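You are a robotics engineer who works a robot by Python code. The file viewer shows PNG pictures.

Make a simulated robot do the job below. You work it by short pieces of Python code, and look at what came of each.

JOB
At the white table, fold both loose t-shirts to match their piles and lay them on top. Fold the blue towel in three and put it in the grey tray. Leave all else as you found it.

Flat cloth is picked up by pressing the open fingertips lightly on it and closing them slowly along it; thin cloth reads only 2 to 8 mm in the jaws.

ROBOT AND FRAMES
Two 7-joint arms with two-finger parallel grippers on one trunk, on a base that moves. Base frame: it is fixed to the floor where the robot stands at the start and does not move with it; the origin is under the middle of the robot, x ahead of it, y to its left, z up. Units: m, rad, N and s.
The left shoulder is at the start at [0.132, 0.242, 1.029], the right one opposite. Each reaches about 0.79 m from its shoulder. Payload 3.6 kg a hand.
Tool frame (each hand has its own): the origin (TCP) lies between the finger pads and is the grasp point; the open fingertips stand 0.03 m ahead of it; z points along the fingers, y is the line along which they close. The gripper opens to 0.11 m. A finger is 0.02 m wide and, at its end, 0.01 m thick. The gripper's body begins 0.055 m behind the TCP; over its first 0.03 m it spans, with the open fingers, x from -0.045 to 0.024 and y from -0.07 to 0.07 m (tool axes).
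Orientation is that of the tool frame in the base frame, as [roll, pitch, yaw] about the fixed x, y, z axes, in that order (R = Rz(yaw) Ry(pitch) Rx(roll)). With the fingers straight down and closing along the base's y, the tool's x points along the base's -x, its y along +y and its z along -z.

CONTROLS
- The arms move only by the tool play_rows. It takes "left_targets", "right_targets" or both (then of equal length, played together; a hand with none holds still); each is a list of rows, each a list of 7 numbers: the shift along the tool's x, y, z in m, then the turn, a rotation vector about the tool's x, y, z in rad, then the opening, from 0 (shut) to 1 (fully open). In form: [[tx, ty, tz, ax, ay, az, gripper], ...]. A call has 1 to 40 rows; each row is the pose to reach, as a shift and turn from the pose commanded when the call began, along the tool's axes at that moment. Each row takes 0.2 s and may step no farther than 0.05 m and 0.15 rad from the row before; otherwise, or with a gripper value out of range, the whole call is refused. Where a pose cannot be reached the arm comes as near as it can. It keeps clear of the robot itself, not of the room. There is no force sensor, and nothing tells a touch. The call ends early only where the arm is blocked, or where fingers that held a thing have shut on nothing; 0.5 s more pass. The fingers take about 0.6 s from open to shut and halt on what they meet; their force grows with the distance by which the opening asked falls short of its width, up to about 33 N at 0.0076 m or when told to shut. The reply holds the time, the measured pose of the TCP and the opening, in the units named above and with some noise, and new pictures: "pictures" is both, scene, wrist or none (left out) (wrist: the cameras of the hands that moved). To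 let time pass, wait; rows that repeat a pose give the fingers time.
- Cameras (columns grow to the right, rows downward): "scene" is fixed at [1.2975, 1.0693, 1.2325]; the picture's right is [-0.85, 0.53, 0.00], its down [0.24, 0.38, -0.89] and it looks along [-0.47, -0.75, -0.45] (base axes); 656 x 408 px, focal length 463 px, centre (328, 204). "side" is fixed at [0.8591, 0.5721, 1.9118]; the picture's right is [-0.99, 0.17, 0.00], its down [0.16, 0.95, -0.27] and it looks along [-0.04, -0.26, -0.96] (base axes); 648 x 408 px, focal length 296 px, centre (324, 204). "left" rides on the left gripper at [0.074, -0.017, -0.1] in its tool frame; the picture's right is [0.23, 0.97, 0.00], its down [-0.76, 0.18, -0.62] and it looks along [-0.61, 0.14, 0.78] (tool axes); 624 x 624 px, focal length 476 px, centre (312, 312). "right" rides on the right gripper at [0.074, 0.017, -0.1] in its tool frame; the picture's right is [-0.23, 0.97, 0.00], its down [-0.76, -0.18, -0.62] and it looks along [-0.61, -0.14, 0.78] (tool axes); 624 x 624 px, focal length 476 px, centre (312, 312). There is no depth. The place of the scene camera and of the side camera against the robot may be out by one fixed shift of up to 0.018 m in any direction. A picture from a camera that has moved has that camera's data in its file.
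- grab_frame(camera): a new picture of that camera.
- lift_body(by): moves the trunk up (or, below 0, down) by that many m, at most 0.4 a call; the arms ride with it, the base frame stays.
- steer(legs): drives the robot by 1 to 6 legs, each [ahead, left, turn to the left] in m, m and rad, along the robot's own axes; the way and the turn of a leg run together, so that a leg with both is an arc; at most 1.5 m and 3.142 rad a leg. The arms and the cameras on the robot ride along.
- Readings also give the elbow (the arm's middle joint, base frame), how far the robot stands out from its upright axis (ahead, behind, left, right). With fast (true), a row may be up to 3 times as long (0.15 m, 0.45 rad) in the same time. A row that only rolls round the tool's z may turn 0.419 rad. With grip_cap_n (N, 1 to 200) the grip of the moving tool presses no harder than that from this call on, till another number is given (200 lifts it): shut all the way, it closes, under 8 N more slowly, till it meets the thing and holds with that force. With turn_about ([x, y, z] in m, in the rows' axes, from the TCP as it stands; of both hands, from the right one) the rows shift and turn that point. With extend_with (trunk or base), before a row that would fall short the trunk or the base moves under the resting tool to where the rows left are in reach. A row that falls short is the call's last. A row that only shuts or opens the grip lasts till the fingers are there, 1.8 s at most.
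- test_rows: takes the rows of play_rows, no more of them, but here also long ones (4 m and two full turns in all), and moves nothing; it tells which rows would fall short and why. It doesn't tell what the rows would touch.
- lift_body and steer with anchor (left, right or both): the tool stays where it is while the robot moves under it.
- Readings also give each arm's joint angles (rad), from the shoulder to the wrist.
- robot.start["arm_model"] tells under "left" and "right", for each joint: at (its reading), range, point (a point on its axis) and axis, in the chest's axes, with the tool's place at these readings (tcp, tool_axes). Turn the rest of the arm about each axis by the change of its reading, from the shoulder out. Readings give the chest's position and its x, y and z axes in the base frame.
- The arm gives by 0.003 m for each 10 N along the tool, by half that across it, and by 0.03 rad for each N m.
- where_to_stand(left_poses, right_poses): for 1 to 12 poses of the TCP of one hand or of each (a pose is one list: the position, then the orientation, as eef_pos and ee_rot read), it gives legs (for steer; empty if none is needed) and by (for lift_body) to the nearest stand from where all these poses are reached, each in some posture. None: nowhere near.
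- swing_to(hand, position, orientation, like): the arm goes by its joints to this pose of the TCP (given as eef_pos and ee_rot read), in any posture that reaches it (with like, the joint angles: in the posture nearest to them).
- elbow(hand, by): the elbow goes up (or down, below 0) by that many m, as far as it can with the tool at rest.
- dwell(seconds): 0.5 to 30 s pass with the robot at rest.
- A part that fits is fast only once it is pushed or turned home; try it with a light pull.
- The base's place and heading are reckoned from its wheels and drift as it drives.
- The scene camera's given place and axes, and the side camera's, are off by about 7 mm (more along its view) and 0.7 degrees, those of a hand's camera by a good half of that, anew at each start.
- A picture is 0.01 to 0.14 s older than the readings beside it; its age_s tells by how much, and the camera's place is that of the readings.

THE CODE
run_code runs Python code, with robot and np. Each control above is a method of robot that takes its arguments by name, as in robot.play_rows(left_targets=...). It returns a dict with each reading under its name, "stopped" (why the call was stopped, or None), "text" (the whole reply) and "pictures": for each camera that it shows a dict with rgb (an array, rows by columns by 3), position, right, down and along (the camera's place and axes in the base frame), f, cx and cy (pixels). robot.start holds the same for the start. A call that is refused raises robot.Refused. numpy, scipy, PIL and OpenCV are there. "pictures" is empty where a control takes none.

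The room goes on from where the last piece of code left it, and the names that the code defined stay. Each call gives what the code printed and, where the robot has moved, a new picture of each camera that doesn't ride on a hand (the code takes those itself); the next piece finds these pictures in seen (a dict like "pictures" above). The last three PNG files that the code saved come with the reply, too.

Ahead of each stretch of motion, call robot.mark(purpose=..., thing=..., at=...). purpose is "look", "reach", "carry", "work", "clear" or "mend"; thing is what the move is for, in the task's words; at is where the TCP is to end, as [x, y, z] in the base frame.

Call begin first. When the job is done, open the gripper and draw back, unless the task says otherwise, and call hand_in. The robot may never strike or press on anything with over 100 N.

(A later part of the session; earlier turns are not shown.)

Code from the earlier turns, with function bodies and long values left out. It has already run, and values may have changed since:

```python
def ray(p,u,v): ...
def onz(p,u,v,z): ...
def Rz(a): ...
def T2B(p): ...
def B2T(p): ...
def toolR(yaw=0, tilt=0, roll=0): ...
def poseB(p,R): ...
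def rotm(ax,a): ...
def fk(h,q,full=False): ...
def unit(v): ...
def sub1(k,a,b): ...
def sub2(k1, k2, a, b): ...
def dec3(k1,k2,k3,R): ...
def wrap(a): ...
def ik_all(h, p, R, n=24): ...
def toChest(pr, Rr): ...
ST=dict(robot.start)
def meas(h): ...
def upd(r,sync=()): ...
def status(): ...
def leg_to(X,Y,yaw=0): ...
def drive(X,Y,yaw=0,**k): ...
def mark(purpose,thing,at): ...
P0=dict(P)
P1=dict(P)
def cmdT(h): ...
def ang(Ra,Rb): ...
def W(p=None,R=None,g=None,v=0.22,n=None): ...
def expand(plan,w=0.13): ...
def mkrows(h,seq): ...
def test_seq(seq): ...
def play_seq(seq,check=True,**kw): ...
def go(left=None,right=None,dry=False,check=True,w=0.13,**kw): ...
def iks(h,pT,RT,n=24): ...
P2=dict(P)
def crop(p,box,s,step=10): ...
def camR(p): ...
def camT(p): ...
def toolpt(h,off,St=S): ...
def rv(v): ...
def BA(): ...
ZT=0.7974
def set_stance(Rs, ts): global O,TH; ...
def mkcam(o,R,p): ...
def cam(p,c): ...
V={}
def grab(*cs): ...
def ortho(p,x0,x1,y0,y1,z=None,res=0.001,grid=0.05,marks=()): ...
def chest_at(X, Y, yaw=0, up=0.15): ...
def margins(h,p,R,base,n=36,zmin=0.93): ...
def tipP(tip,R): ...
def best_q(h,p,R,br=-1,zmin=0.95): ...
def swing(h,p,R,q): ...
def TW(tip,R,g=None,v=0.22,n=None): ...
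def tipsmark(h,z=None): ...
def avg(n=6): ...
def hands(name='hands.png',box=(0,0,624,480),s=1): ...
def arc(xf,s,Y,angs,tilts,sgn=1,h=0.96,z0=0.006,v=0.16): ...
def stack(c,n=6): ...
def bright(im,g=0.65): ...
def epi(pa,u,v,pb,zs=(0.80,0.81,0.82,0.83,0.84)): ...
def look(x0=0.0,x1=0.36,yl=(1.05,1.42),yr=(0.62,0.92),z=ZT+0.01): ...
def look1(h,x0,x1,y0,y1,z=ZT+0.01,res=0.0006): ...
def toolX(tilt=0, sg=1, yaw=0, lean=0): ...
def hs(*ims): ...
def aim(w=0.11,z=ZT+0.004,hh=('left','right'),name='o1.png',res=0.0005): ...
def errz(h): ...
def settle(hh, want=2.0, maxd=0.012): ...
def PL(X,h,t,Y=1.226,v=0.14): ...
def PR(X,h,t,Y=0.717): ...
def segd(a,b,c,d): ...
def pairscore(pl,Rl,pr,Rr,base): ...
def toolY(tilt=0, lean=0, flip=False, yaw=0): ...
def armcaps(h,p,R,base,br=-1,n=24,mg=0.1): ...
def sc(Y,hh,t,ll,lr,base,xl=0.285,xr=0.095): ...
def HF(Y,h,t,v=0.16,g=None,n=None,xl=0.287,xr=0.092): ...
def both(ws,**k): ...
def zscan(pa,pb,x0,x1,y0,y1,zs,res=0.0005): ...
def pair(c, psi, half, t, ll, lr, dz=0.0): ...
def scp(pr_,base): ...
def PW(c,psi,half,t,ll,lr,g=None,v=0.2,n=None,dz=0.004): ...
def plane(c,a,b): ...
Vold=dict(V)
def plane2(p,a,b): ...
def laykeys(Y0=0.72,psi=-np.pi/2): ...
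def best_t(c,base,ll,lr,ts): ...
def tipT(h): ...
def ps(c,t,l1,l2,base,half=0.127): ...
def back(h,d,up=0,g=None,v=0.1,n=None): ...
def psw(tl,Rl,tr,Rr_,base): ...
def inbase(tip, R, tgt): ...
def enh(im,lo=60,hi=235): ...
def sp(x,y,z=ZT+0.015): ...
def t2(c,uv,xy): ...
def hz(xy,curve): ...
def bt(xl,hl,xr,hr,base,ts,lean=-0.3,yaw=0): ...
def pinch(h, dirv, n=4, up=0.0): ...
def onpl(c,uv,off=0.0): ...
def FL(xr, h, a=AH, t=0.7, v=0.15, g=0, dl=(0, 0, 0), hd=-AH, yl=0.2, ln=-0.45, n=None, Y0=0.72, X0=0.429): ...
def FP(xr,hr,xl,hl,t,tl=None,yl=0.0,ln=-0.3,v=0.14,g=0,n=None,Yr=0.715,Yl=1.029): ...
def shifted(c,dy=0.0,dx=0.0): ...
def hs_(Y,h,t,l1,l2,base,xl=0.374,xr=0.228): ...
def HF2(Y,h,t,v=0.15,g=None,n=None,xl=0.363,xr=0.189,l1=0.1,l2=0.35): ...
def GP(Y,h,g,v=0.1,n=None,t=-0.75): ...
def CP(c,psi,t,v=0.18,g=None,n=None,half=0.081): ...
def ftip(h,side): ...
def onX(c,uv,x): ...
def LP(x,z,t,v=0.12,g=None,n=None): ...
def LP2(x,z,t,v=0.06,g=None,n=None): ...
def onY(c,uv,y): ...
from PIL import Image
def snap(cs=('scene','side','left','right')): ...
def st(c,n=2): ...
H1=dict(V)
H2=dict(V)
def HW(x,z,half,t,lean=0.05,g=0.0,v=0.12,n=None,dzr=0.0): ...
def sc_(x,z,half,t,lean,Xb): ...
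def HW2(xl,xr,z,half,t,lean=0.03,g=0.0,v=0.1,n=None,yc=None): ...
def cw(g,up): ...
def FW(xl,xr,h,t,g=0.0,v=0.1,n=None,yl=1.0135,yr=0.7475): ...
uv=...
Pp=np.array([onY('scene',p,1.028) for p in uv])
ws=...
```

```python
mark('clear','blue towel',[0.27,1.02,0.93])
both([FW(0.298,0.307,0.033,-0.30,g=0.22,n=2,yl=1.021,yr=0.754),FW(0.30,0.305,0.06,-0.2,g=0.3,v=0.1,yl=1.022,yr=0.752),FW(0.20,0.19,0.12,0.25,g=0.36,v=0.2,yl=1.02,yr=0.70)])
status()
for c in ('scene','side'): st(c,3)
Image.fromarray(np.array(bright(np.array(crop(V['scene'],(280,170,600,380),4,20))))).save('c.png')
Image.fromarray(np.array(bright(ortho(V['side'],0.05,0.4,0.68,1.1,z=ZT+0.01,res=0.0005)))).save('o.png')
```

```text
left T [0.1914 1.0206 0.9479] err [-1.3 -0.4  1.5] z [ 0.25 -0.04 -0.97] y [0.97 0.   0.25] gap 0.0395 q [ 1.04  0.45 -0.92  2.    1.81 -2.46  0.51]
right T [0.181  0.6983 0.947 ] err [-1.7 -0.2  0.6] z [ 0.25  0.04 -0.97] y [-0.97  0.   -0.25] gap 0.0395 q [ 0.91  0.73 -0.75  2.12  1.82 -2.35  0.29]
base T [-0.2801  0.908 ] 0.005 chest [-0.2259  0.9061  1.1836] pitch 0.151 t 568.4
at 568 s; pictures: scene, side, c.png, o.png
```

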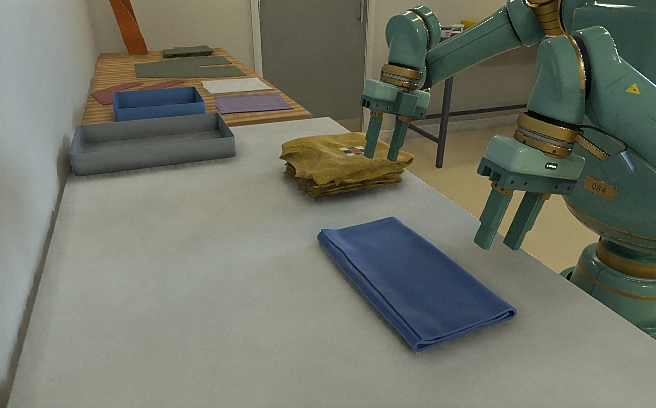

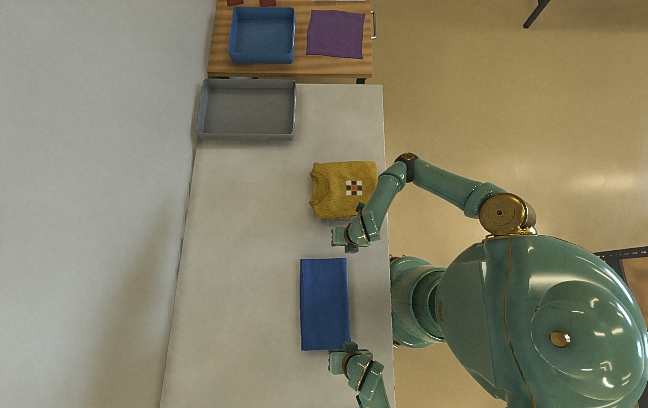

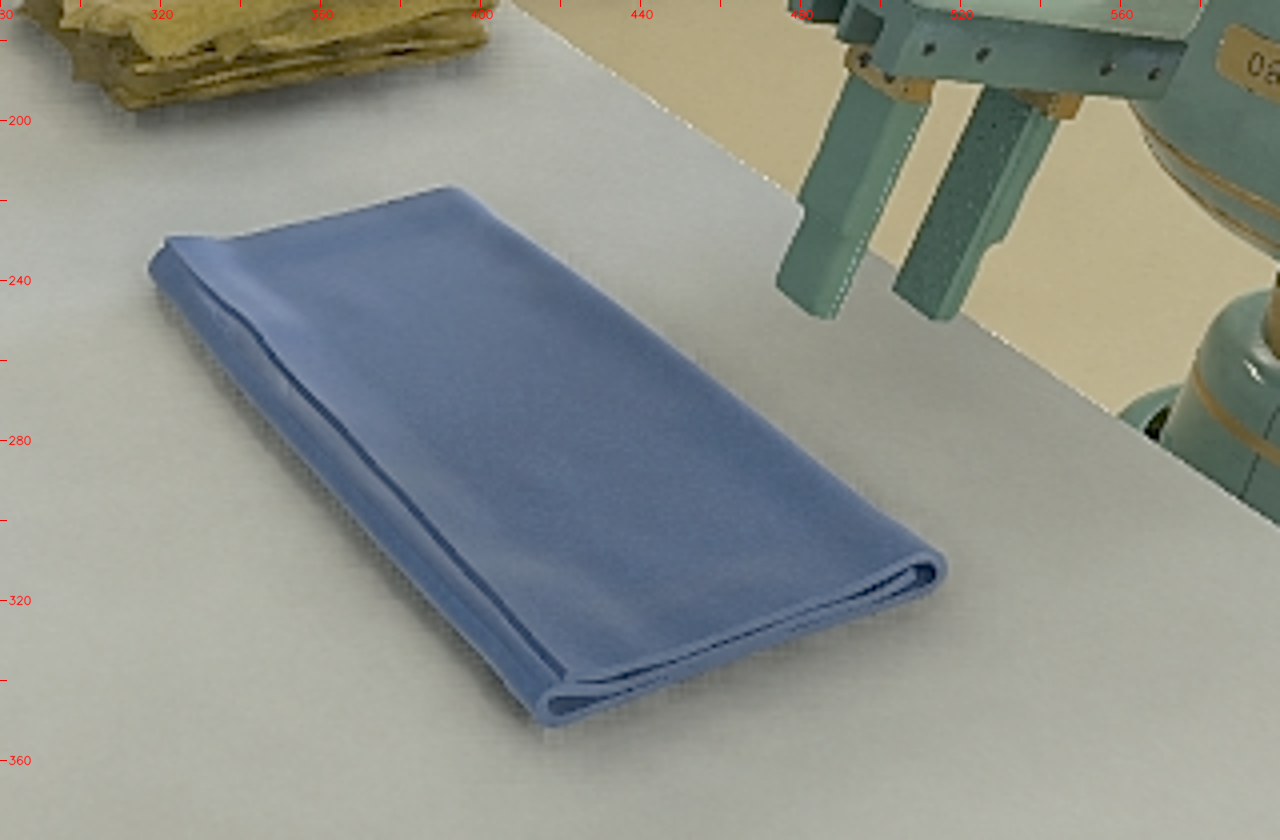

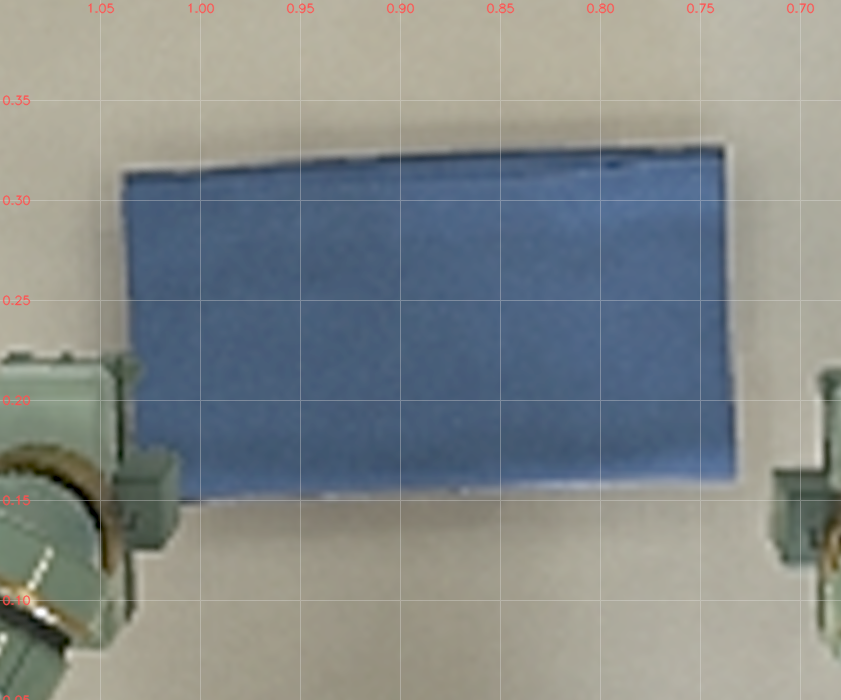

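```python
import itertools,time
t0=time.time()
res=[]
for Xb,Yb,yw in itertools.product((-0.25,-0.29),(0.45,0.55,0.65),(0.5,0.8,1.1)):
    for ll,lr in ((0.2,0.2),(0.35,0.05),(0.3,0.2)):
        s=scp(pair((0.2435,0.755,ZT+0.005),1.61,0.061,0.2,ll,lr),(Xb,Yb,yw,0.15))
        res.append((round(s,3),Xb,Yb,yw,ll,lr))
res.sort(reverse=True); print(res[:14], time.time()-t0)
```

```text
[(np.float64(0.071), -0.25, 0.55, 0.5, 0.3, 0.2), (np.float64(0.062), -0.25, 0.55, 0.5, 0.2, 0.2), (np.float64(0.062), -0.25, 0.45, 0.8, 0.3, 0.2), (np.float64(0.061), -0.25, 0.55, 0.5, 0.35, 0.05), (np.float64(0.061), -0.25, 0.45, 0.8, 0.35, 0.05), (np.float64(0.061), -0.29, 0.55, 0.5, 0.35, 0.05), (np.float64(0.051), -0.25, 0.65, 0.5, 0.35, 0.05), (np.float64(0.048), -0.25, 0.45, 0.8, 0.2, 0.2), (np.float64(0.047), -0.25, 0.65, 0.5, 0.3, 0.2), (np.float64(0.04), -0.29, 0.45, 0.8, 0.35, 0.05), (np.float64(0.039), -0.25, 0.65, 0.5, 0.2, 0.2), (np.float64(0.035), -0.29, 0.65, 0.5, 0.35, 0.05), (np.float64(0.032), -0.29, 0.45, 0.8, 0.3, 0.2), (np.float64(0.031), -0.25, 0.55, 0.8, 0.35, 0.05)] 1.46417236328125
at 568 s; pictures: none, as the robot has not moved
```

```python
t0=time.time()
for up,Xb in ((0.15,-0.235),(0.2,-0.19),(0.25,-0.15),(0.08,-0.26)):
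    for ll in (0.2,0.3):
        out=[]
        for x,z,t_ in ((0.58,1.10,1.45),(0.61,1.09,1.45),(0.64,1.08,1.45),(0.67,1.08,1.5),(0.55,0.97,1.0),(0.42,0.815,0.45)):
            out.append(round(scp(pair((x,0.138,z),0,0.061,t_,ll,ll),(Xb,0.138,0,up)),3))
        print(up,Xb,ll,out)
print(time.time()-t0)
```

```text
0.15 -0.235 0.2 [np.float64(0.062), np.float64(0.062), -1, -1, np.float64(0.062), np.float64(0.062)]
0.15 -0.235 0.3 [np.float64(0.081), np.float64(0.081), -1, -1, np.float64(0.081), np.float64(0.081)]
0.2 -0.19 0.2 [np.float64(0.062), np.float64(0.062), np.float64(0.062), -1, np.float64(0.062), np.float64(0.062)]
0.2 -0.19 0.3 [np.float64(0.081), np.float64(0.081), np.float64(0.081), -1, np.float64(0.081), np.float64(0.081)]
0.25 -0.15 0.2 [np.float64(0.062), np.float64(0.062), np.float64(0.062), -1, np.float64(0.062), np.float64(0.062)]
0.25 -0.15 0.3 [np.float64(0.081), np.float64(0.081), np.float64(0.081), -1, np.float64(0.081), np.float64(0.081)]
0.08 -0.26 0.2 [np.float64(0.062), np.float64(0.062), np.float64(0.034), -1, np.float64(0.062), np.float64(0.062)]
0.08 -0.26 0.3 [np.float64(0.081), np.float64(0.081), -1, -1, np.float64(0.081), np.float64(0.081)]
2.4468884468078613
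at 568 s; pictures: none, as the robot has not moved
```

```python
Image.fromarray(np.array(bright(np.array(crop(V['scene'],(536,100,656,340),4,10))))).save('c.png')
b=np.array([-0.280,0.908])
def rad(u,v):
    o,d=ray(V['scene'],u,v); s=((b-o[:2])@d[:2])/(d[:2]@d[:2]); p=o+s*d; return round(float(np.linalg.norm(p[:2]-b)),3),round(float(p[2]),3),np.round((p[:2]-b)/np.linalg.norm(p[:2]-b),2)
for u,v in ((561,195),(566,208),(580,226),(598,238),(598,245),(588,250),(580,266)): print((u,v),rad(u,v))
print(np.round(ray(V['scene'],0,0)[0],3), ST['stands out'])
```

```text
(561, 195) (0.153, 0.822, array([ 0.62, -0.78]))
(566, 208) (0.139, 0.795, array([ 0.61, -0.79]))
(580, 226) (0.106, 0.761, array([ 0.58, -0.81]))
(598, 238) (0.069, 0.742, array([ 0.55, -0.83]))
(598, 245) (0.065, 0.727, array([ 0.55, -0.83]))
(588, 250) (0.08, 0.71, array([ 0.56, -0.83]))
(580, 266) (0.085, 0.669, array([ 0.57, -0.82]))
[0.579 1.397 1.219] [0.51, 0.28, 0.43, 0.51]
at 568 s; pictures: c.png
```

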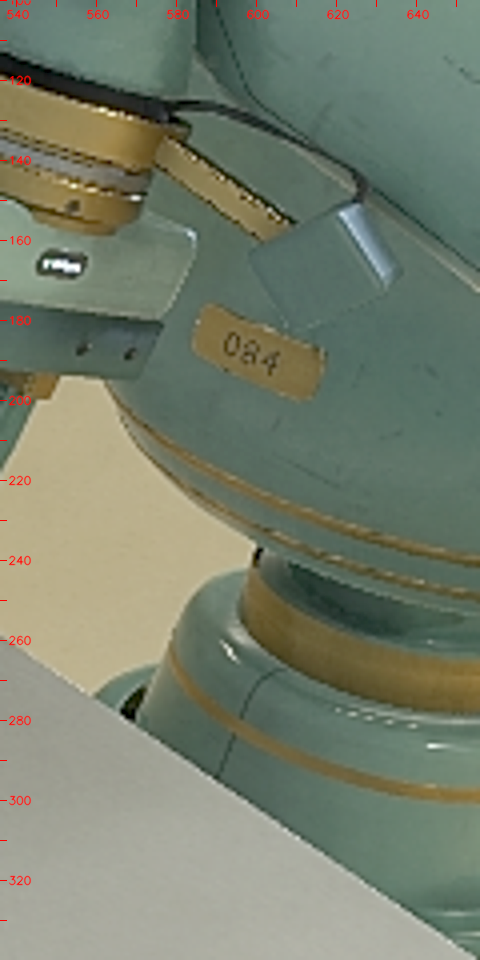

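```python
ims=[]
for nm,d in (('start',robot.start['pictures']),('P0',P0),('P1',P1),('P2',P2),('H1',H1),('H2',H2),('Vold',Vold)):
    try:
        for c in ('left','right'):
            if c in d: ims.append((nm+c,d[c]['rgb']))
    except Exception as e: print(nm,e)
print([n for n,_ in ims])
import cv2
tiles=[cv2.resize(np.array(bright(np.clip(i,0,255).astype(np.uint8))),(312,312)) for _,i in ims]
while len(tiles)%5: tiles.append(np.zeros_like(tiles[0]))
Image.fromarray(np.vstack([np.hstack(tiles[i:i+5]) for i in range(0,len(tiles),5)])).save('c.png')
for u,v in ((452,263),(453,330),(465,347),(449,270),(453,300),(490,348),(478,256)): print((u,v),np.round(onz(H1['side'],u,v,0.08)-[-0.656,0.89,0],3),np.round(onz(H1['side'],u,v,0.2)-[-0.656,0.89,0],3))
```

```text
['startleft', 'startright', 'P0left', 'P0right', 'P1left', 'P1right', 'P2left', 'P2right', 'H1left', 'H1right', 'H2left', 'H2right', 'Voldleft', 'Voldright']
(452, 263) [ 0.134 -0.2    0.08 ] [ 0.184 -0.191  0.2  ]
(453, 330) [0.167 0.174 0.08 ] [0.215 0.158 0.2  ]
(465, 347) [0.109 0.261 0.08 ] [0.161 0.24  0.2  ]
(449, 270) [ 0.156 -0.159  0.08 ] [ 0.205 -0.152  0.2  ]
(453, 300) [0.15  0.012 0.08 ] [0.199 0.007 0.2  ]
(490, 348) [-0.03   0.265  0.08 ] [0.031 0.243 0.2  ]
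(478, 256) [-0.026 -0.243  0.08 ] [ 0.034 -0.231  0.2  ]
at 568 s; pictures: c.png
```

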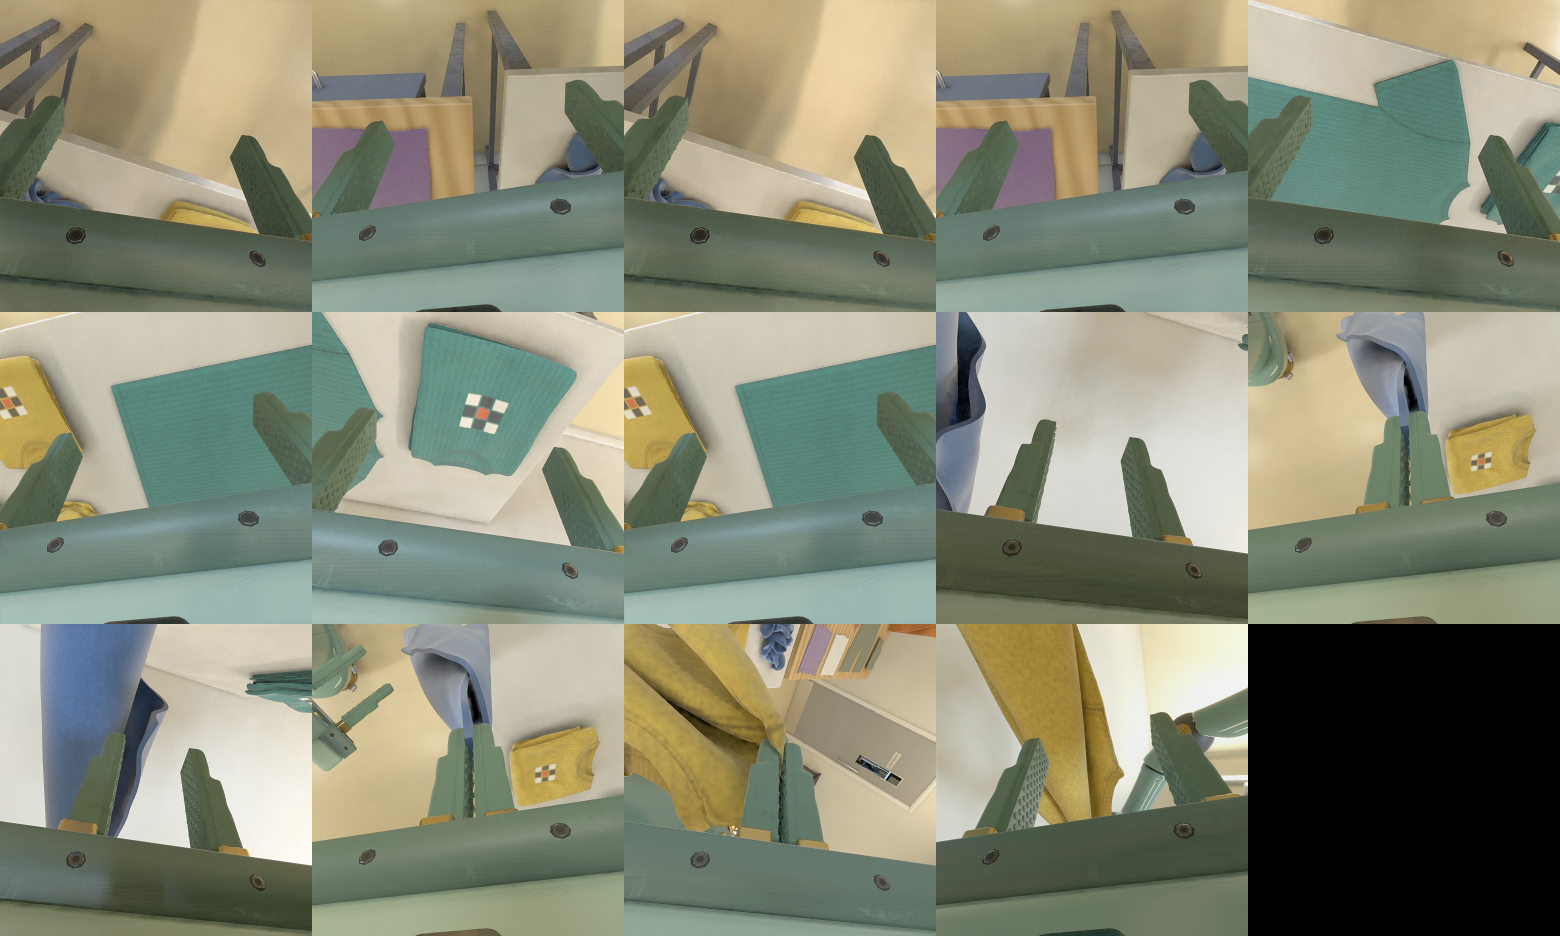

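```python
cr_=cam(robot.start['pictures']['right'],'right'); cl_=cam(robot.start['pictures']['left'],'left')
a=np.array(bright(np.array(crop(cr_,(240,0,480,200),4,20)))); b=np.array(bright(np.array(crop(cl_,(0,20,240,220),4,20))))
Image.fromarray(np.hstack([a,b])).save('c.png')
print(onz(cr_,363,23,0.0),onz(cr_,298,46,0.0),onz(cl_,176,48,0),onz(cl_,110,40,0))
```

```text
[0.023  0.0283 0.    ] [ 0.0584 -0.1071  0.    ] [0.0199 0.017  0.    ] [ 0.0591 -0.1115  0.    ]
at 568 s; pictures: c.png
```

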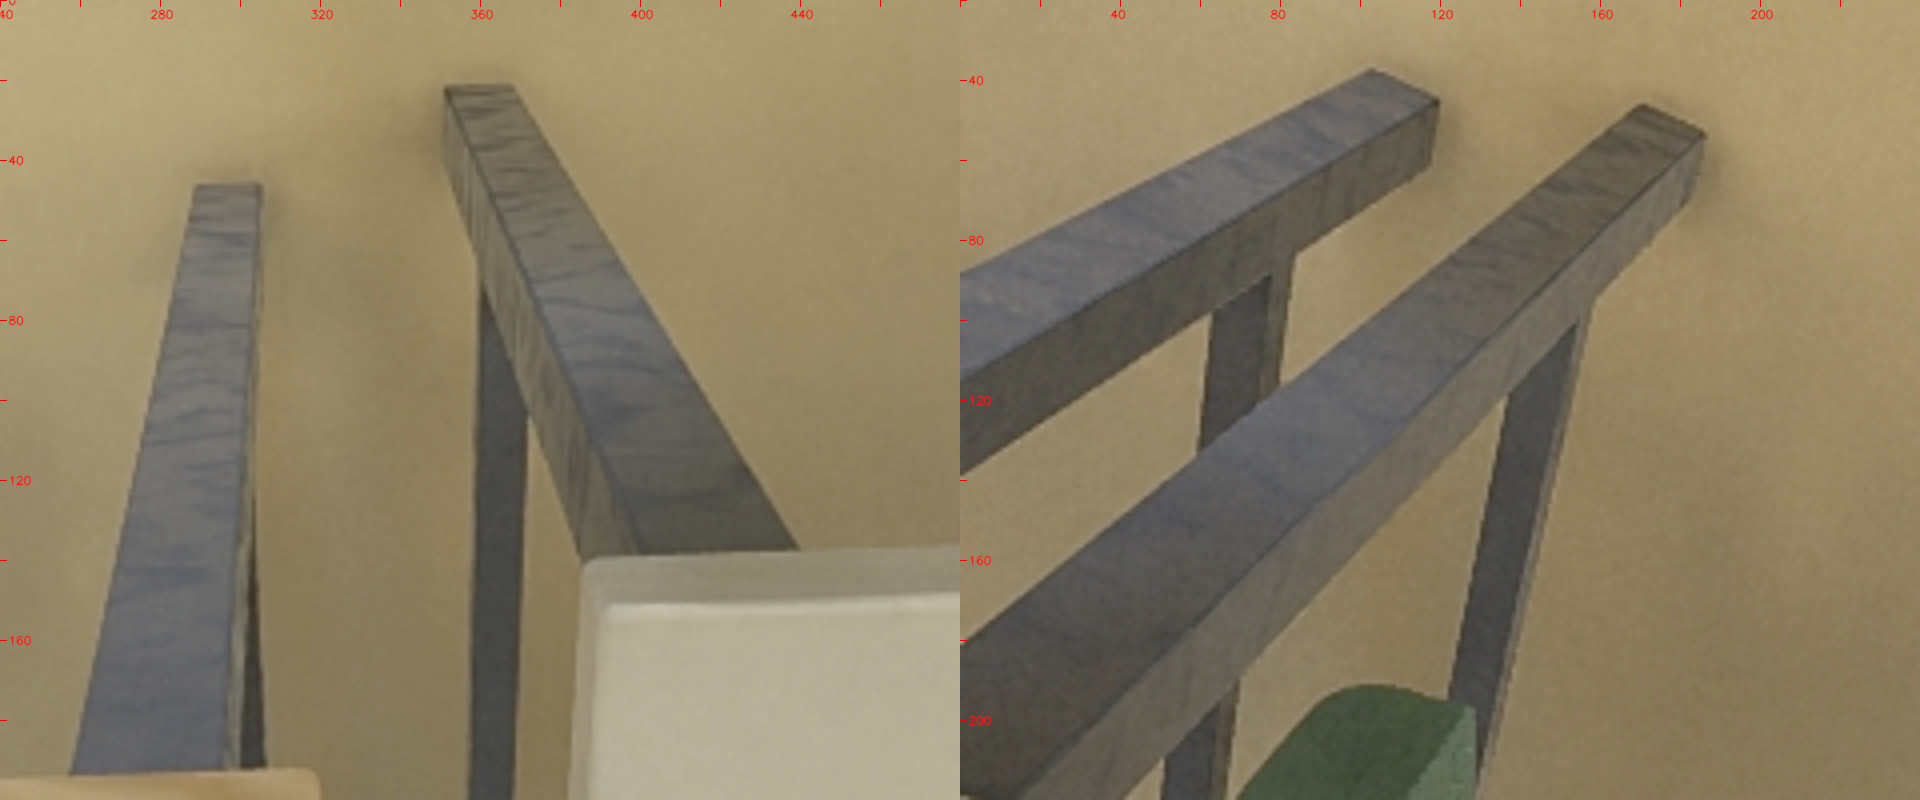

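```python
for B in ((-0.25,0.55,0.5),(-0.26,0.53,0.55),(-0.25,0.5,0.65)):
    for ll,lr in ((0.12,0.12),(0.2,0.1),(0.18,0.18),(0.25,0.15)):
        o=[round(float(scp(pair(c,ps,0.0595,t_,ll,lr),B+(0.15,))),3) for c,ps,t_ in (((0.2435,0.745,ZT+0.005),1.61,0.25),((0.2435,0.73,ZT+0.05),1.61,0.25),((0.235,0.78,1.0),1.45,0.45),((0.21,0.79,1.18),0.9,0.75))]
        print(B,ll,lr,o)
for ll in (0.12,0.18):
  for B in ((-0.22,0.2,-0.05),(-0.22,0.2,0.0),(-0.215,0.19,-0.04)):
    print(B,ll,[round(float(scp(pair((x,0.138,z),0,0.0595,t_,ll,ll),B+(0.15,))),3) for x,z,t_ in ((0.28,1.19,0.8),(0.5,1.17,1.2),(0.625,1.10,1.45),(0.64,1.08,1.5),(0.635,1.03,1.45),(0.58,0.96,1.1),(0.5,0.88,0.75),(0.42,0.815,0.45))])
```

```text
(-0.25, 0.55, 0.5) 0.12 0.12 [0.043, 0.043, 0.043, 0.043]
(-0.25, 0.55, 0.5) 0.2 0.1 [0.049, 0.049, 0.049, 0.049]
(-0.25, 0.55, 0.5) 0.18 0.18 [0.055, 0.055, 0.055, 0.055]
(-0.25, 0.55, 0.5) 0.25 0.15 [0.059, 0.059, 0.059, 0.059]
(-0.26, 0.53, 0.55) 0.12 0.12 [0.043, 0.043, 0.043, 0.043]
(-0.26, 0.53, 0.55) 0.2 0.1 [0.049, 0.049, 0.049, 0.049]
(-0.26, 0.53, 0.55) 0.18 0.18 [0.055, 0.055, 0.055, 0.055]
(-0.26, 0.53, 0.55) 0.25 0.15 [0.059, 0.059, 0.059, 0.059]
(-0.25, 0.5, 0.65) 0.12 0.12 [0.043, 0.043, 0.043, 0.043]
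(-0.25, 0.5, 0.65) 0.2 0.1 [0.049, 0.049, 0.049, 0.049]
(-0.25, 0.5, 0.65) 0.18 0.18 [0.055, 0.055, 0.055, 0.055]
(-0.25, 0.5, 0.65) 0.25 0.15 [0.059, 0.059, 0.059, 0.059]
(-0.22, 0.2, -0.05) 0.12 [0.043, 0.043, 0.043, -1.0, -1.0, 0.043, 0.043, 0.043]
(-0.22, 0.2, 0.0) 0.12 [0.043, 0.043, -1.0, -1.0, -1.0, 0.043, 0.043, 0.043]
(-0.215, 0.19, -0.04) 0.12 [0.043, 0.043, 0.043, 0.043, -1.0, 0.043, 0.043, 0.043]
(-0.22, 0.2, -0.05) 0.18 [0.055, 0.055, 0.055, -1.0, -1.0, 0.055, 0.055, 0.055]
(-0.22, 0.2, 0.0) 0.18 [0.055, 0.055, 0.045, -1.0, -1.0, 0.055, 0.055, 0.055]
(-0.215, 0.19, -0.04) 0.18 [0.055, 0.055, 0.055, 0.055, -1.0, 0.055, 0.055, 0.055]
at 568 s; pictures: none, as the robot has not moved
```

```python
mark('reach','blue towel',[0.245,0.742,0.835])
drive(-0.26,0.53,0.55)
status()
LN=0.13; PSI=1.61; HF_=0.0595
ws=[PW((0.2435,0.742,ZT+0.055),PSI,HF_,0.25,LN,LN,0.36,0.18,dz=0.0)]
both(ws,dry=True)
```

```text
left T [0.0908 0.8555 0.9476] err [0. 0. 0.] z [ 0.24  0.08 -0.97] y [0.85 0.46 0.25] gap 0.0395 q [ 1.04  0.45 -0.92  2.    1.81 -2.46  0.5 ]
right T [0.235  0.5667 0.9467] err [0. 0. 0.] z [ 0.2   0.15 -0.97] y [-0.85 -0.46 -0.25] gap 0.0395 q [ 0.91  0.73 -0.75  2.12  1.82 -2.35  0.29]
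base T [-0.2688  0.5314] 0.501 chest [-0.2222  0.5567  1.1836] pitch 0.151 t 571.5
9 rows; every row is in reach
at 571 s; pictures: scene, side
```

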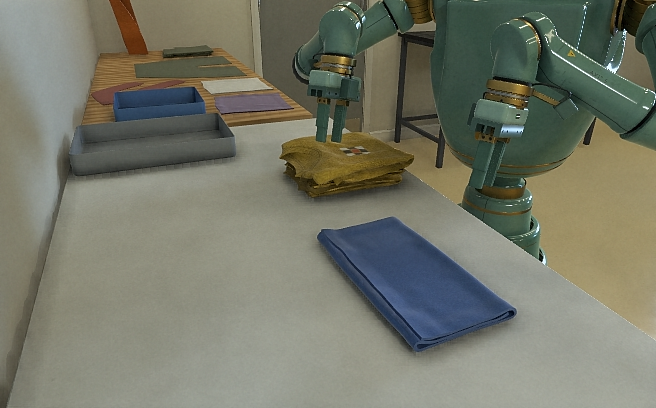

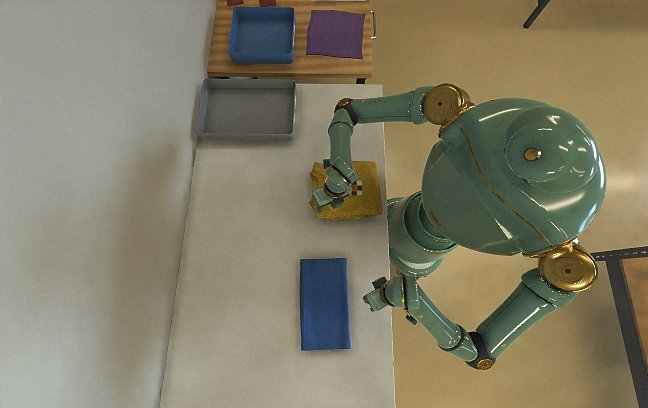

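```python
w0=(TW([0.14,0.79,0.905],Rz(1.15)@toolX(0.25,-1,0,0.1),0.36,0.2),TW([0.28,0.68,0.905],Rz(1.15)@toolX(0.25,1,0,0.1),0.36,0.2))
ws=[w0,PW((0.2435,0.742,ZT+0.05),PSI,HF_,0.25,LN,LN,0.36,0.15,dz=0.0)]
both(ws)
status()
for c in ('left','right','scene','side'): st(c,3)
G1=dict(V)
a=np.array(bright(np.array(crop(V['left'],(120,40,570,400),2,20))))
b=np.array(bright(np.array(crop(V['right'],(50,20,500,380),2,20))))
Image.fromarray(np.hstack([a,b])).save('c.png')
```

```text
left T [0.1796 0.7325 0.8768] err [-0.8  0.4  0.6] z [ 0.12  0.25 -0.96] y [-0.04  0.97  0.25] gap 0.0395 q [ 1.16 -0.06 -1.24  1.37  1.52 -2.33  1.59]
right T [0.3072 0.7381 0.8764] err [0.2 0.9 0.2] z [-0.14  0.24 -0.96] y [ 0.04 -0.97 -0.25] gap 0.0395 q [ 1.1   0.09 -0.59  0.99  1.5  -2.08 -1.52]
base T [-0.2689  0.5317] 0.501 chest [-0.2223  0.5575  1.1836] pitch 0.151 t 574.0
at 574 s; pictures: scene, side, c.png
```

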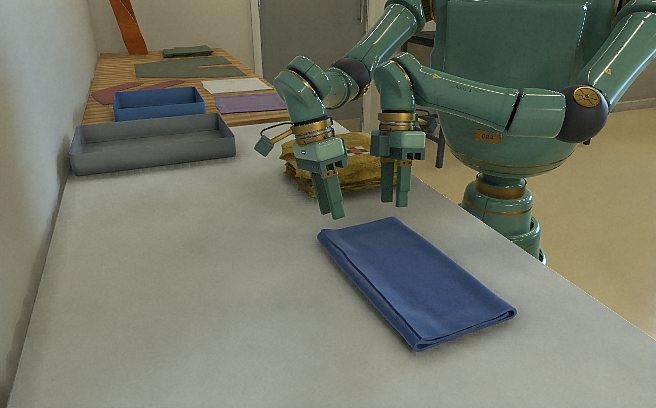

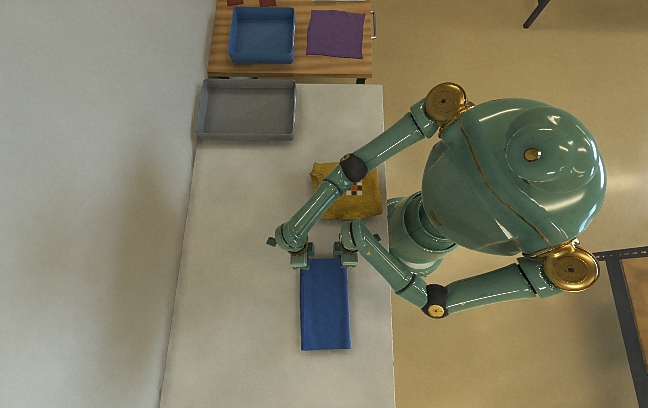

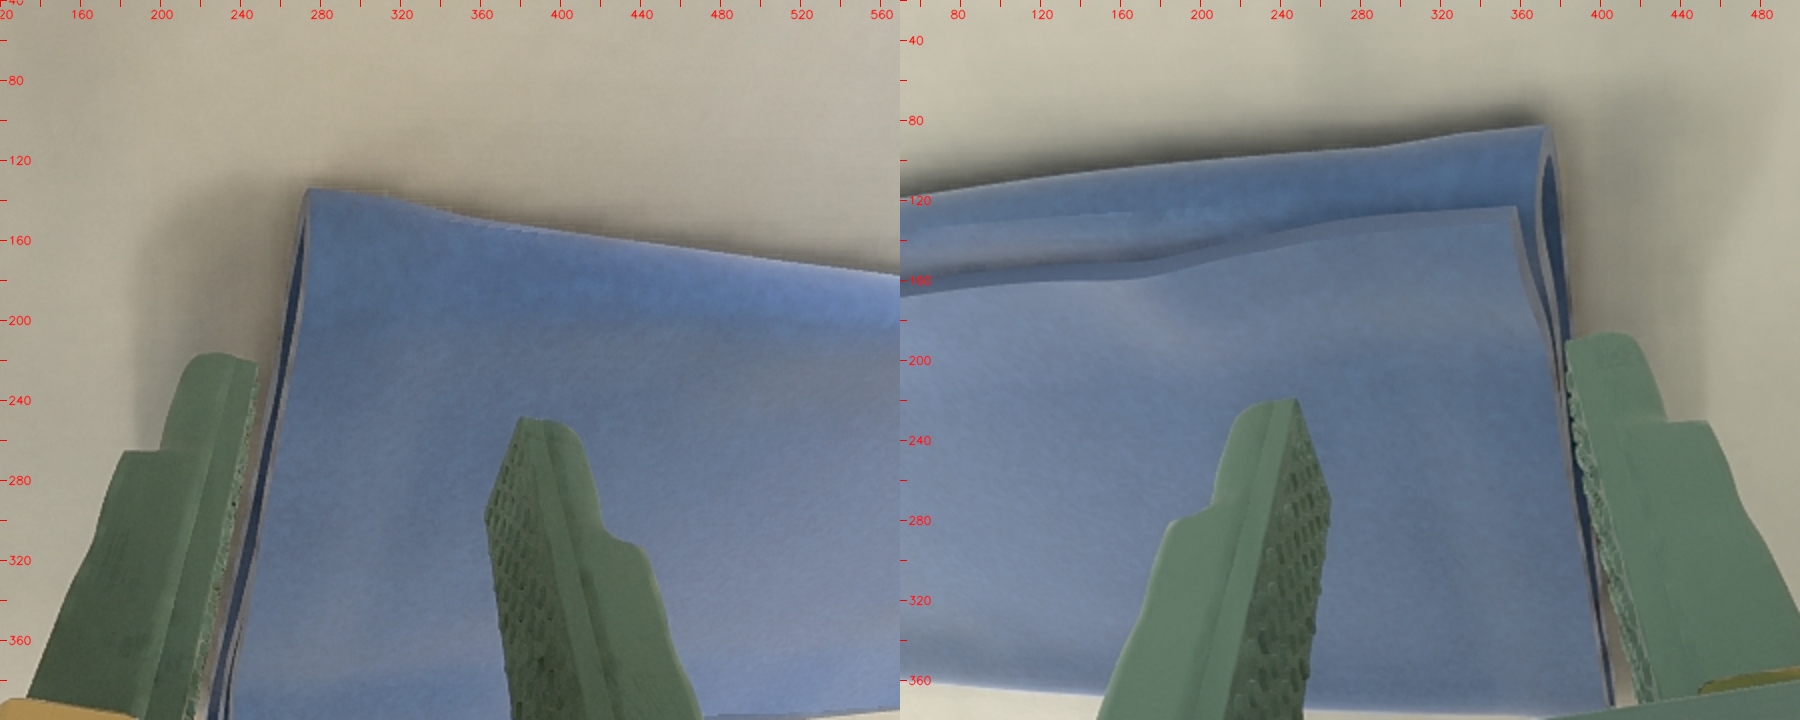

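```python
f_=lambda c,u,v,h: np.round(onz(V[c],u,v,ZT+h),4).tolist()
print('L loop corner',f_('left',273,134,0.009),'loop mid',f_('left',400,155,0.009),f_('left',560,176,0.009))
print('L bottom edge',f_('left',261,195,0.001),f_('left',245,270,0.001),f_('left',225,380,0.001),'top edge',f_('left',270,215,0.017),f_('left',240,350,0.012))
print('R loop corner',f_('right',373,82,0.008),'loop mid',f_('right',200,101,0.008),'flapB corner',f_('right',357,124,0.02),f_('right',170,155,0.018))
print('R bottom edge',f_('right',384,150,0.001),f_('right',386,190,0.001),f_('right',406,360,0.001),'top',f_('right',376,220,0.012))
print(tipT('left'),tipT('right'))
```

```text
L loop corner [0.1639, 0.7307, 0.8064] loop mid [0.1645, 0.78, 0.8064] [0.163, 0.857, 0.8064]
L bottom edge [0.1935, 0.7334, 0.7984] [0.2336, 0.7336, 0.7984] [0.3196, 0.7362, 0.7984] top edge [0.1913, 0.734, 0.8144] [0.2779, 0.7371, 0.8094]
R loop corner [0.3298, 0.7328, 0.8054] loop mid [0.3289, 0.795, 0.8054] flapB corner [0.3222, 0.737, 0.8174] [0.3144, 0.8092, 0.8154]
R bottom edge [0.302, 0.7322, 0.7984] [0.2847, 0.7327, 0.7984] [0.1725, 0.7294, 0.7984] top [0.2785, 0.7358, 0.8094]
[0.184  0.7397 0.8474] [0.303  0.7443 0.8474]
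at 574 s; pictures: none, as the robot has not moved
```

```python
PSI=1.59; tt=0.25
RL=Rz(PSI)@toolX(tt,-1,0,LN); RR=Rz(PSI)@toolX(tt,1,0,LN)
pl=np.array([0.1885,0.7467,ZT+0.008]); pr=np.array([0.3035,0.7456,ZT+0.005])
both([(TW(pl+[0,-0.001,0.016],RL,0.36,0.1),TW(pr+[0,-0.001,0.016],RR,0.36,0.1)),(TW(pl,RL,0.36,0.03),TW(pr,RR,0.36,0.03))])
status()
for c in ('left','right','scene'): st(c,3)
G2=dict(V)
a=np.array(bright(np.array(crop(V['left'],(170,130,470,370),3,20))))
b=np.array(bright(np.array(crop(V['right'],(170,90,470,330),3,20))))
Image.fromarray(np.hstack([a,b])).save('c.png')
```

```text
left T [0.1848 0.7394 0.8373] err [0.1 0.1 3.1] z [ 0.12  0.24 -0.96] y [-0.02  0.97  0.24] gap 0.0392 q [ 1.1  -0.06 -1.26  1.28  1.35 -2.15  1.42]
right T [0.3075 0.739  0.8333] err [0.1 0.7 2.1] z [-0.14  0.24 -0.96] y [ 0.02 -0.97 -0.25] gap 0.0395 q [ 1.07  0.07 -0.6   0.88  1.38 -1.91 -1.65]
base T [-0.2688  0.5317] 0.501 chest [-0.2232  0.5569  1.1839] pitch 0.15 t 575.3
at 575 s; pictures: scene, side, c.png
```

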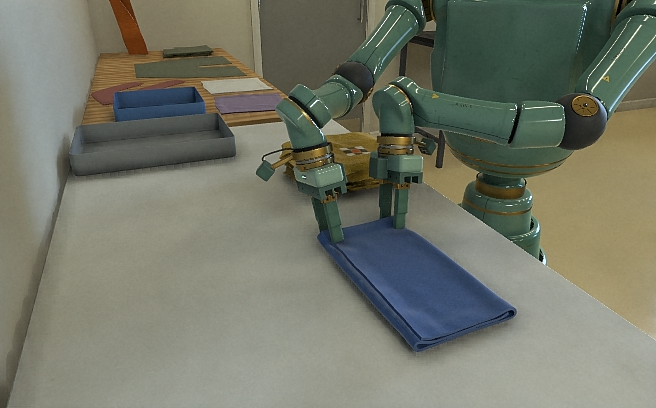

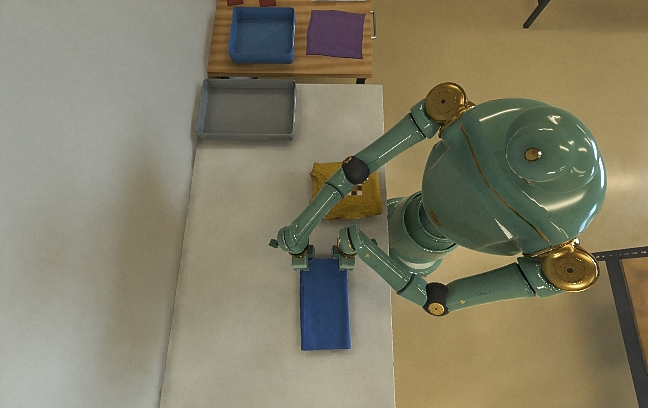

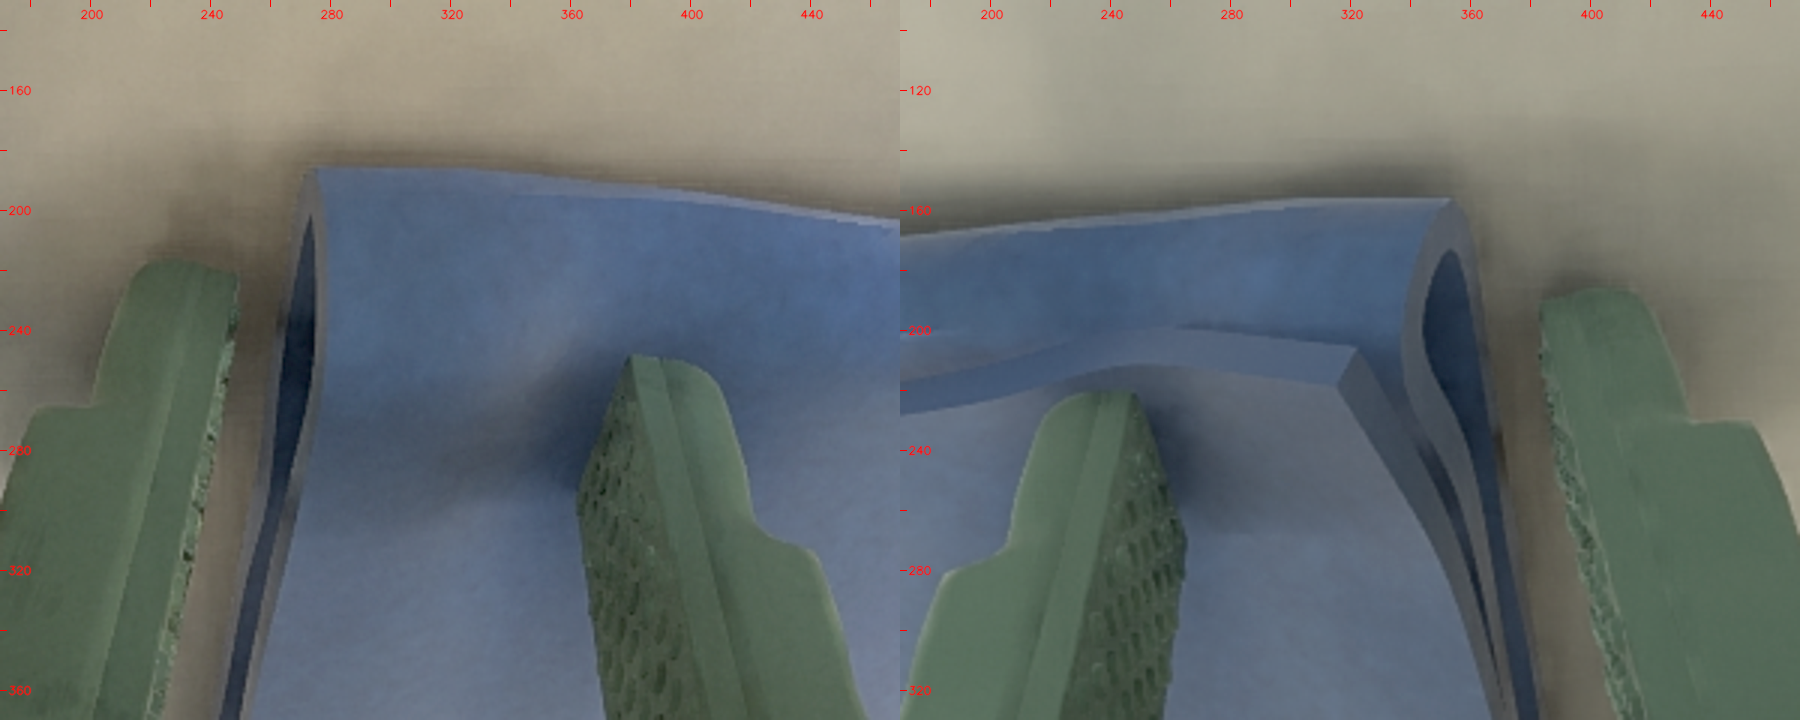

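```python
def yfw(t): return Rz(PSI)@np.array([np.cos(t),0,np.sin(t)])
IL=pl+0.0198*yfw(0.25)+[0,0,0.0005]; IR=pr+0.0198*yfw(0.25)
def SC(t,gap,up=0.0,n=3,g=None):
    g=gap/0.11 if g is None else g
    return (TW(IL-gap/2*yfw(t)+[0,0,up],Rz(PSI)@toolX(t,-1,0,LN),g,n=n),TW(IR-gap/2*yfw(t)+[0,0,up],Rz(PSI)@toolX(t,1,0,LN),g,n=n))
both([SC(0.34,0.034,n=2),SC(0.44,0.024,n=3)])
status()
for c in ('left','right'): st(c,3)
G3=dict(V)
a=np.array(bright(np.array(crop(V['left'],(170,130,470,370),3,20))))
b=np.array(bright(np.array(crop(V['right'],(170,90,470,330),3,20))))
Image.fromarray(np.hstack([a,b])).save('c.png')
```

```text
left T [0.1842 0.7357 0.8377] err [-1.6 -6.4  5.1] z [ 0.13  0.41 -0.9 ] y [-0.01  0.91  0.41] gap 0.0235 q [ 1.12 -0.13 -1.34  1.22  1.32 -2.27  1.51]
right T [0.307  0.7376 0.8325] err [-1.2 -3.6  3.4] z [-0.13  0.41 -0.9 ] y [ 0.01 -0.91 -0.42] gap 0.024 q [ 0.97  0.13 -0.54  1.02  1.4  -1.78 -1.75]
base T [-0.2689  0.5315] 0.499 chest [-0.2236  0.5546  1.1837] pitch 0.149 t 576.6
at 577 s; pictures: scene, side, c.png
```

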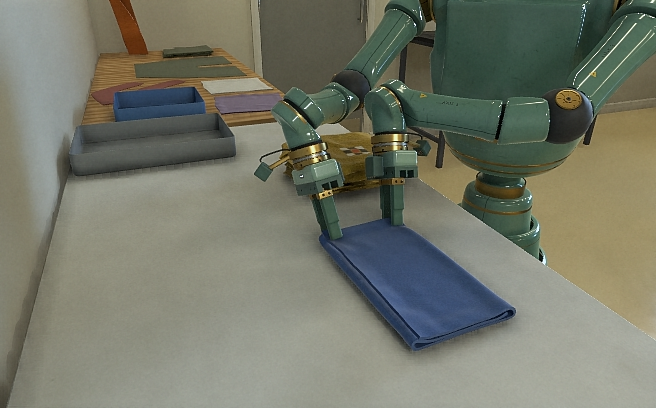

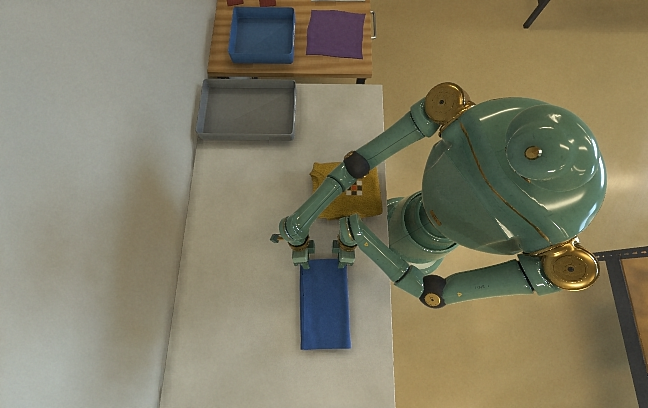

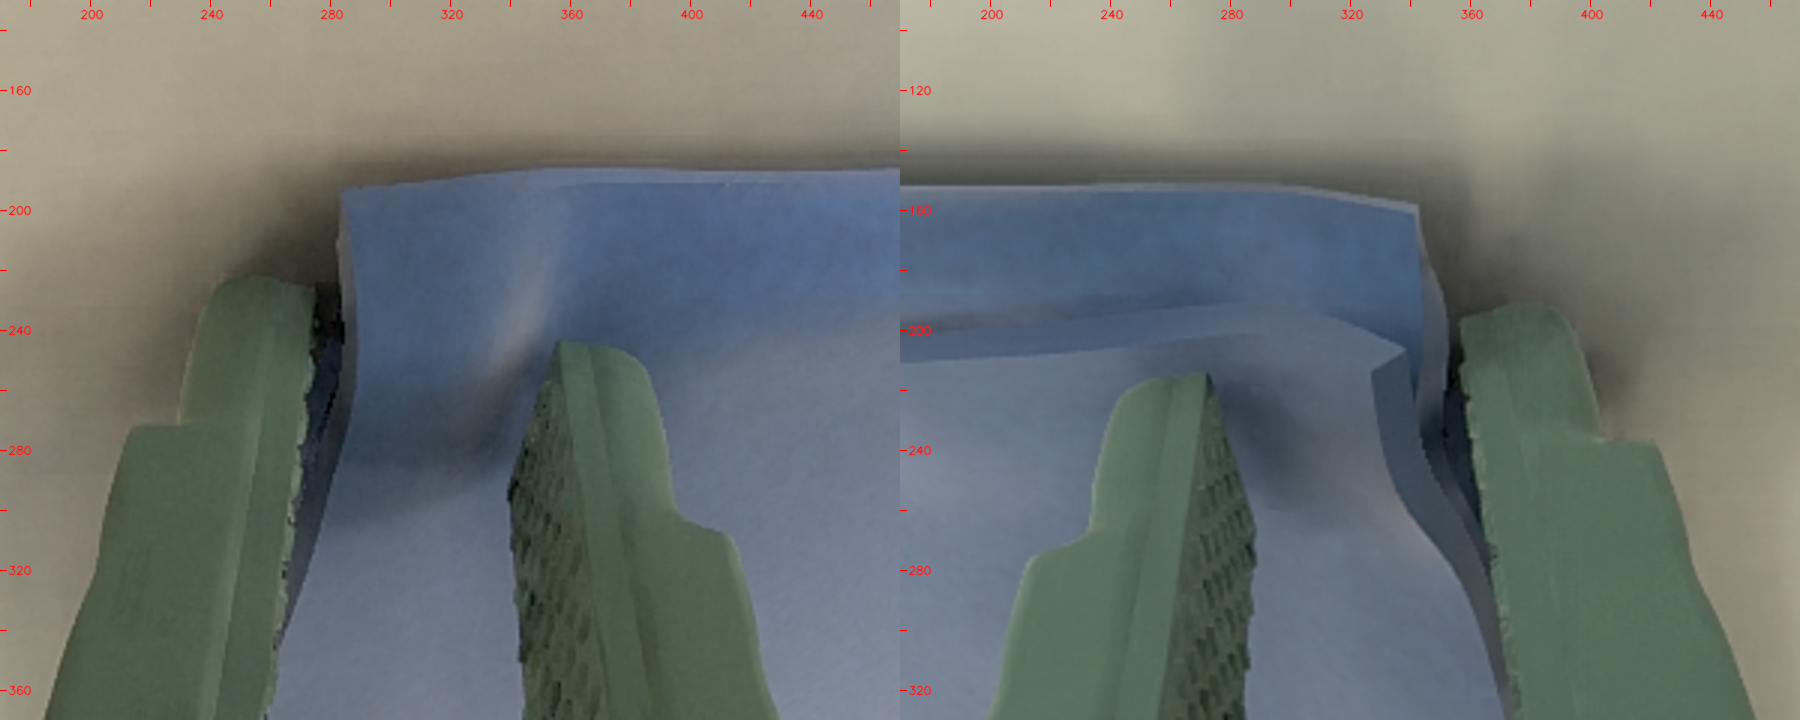

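```python
ml=B2T(meas('left')[0]); mr=B2T(meas('right')[0])
RL=Rz(PSI)@toolX(0.44,-1,0,LN); RR=Rz(PSI)@toolX(0.44,1,0,LN)
ws=[(W(ml+[0,0.003,-0.001],RL,0.14,n=2),W(mr+[0,0.003,-0.0005],RR,0.14,n=2)),(W(ml+[0,0.005,0.0015],RL,0.0,n=3),W(mr+[0,0.005,0.002],RR,0.0,n=3))]
both(ws)
status()
for c in ('left','right','scene'): st(c,3)
G4=dict(V)
a=np.array(bright(np.array(crop(V['left'],(170,130,470,370),3,20))))
b=np.array(bright(np.array(crop(V['right'],(170,90,470,330),3,20))))
Image.fromarray(np.hstack([a,b])).save('c.png')
```

```text
left T [0.184  0.741  0.8395] err [-0.2  0.3  0.3] z [ 0.12  0.43 -0.9 ] y [-0.02  0.9   0.43] gap 0.007 q [ 1.12 -0.12 -1.34  1.23  1.33 -2.31  1.54]
right T [0.3071 0.7428 0.8352] err [0.1 0.2 0.7] z [-0.14  0.42 -0.9 ] y [ 0.01 -0.9  -0.43] gap 0.0074 q [ 0.98  0.13 -0.53  1.02  1.41 -1.78 -1.75]
base T [-0.2688  0.5317] 0.501 chest [-0.2224  0.5573  1.1837] pitch 0.151 t 578.0
at 578 s; pictures: scene, side, c.png
```

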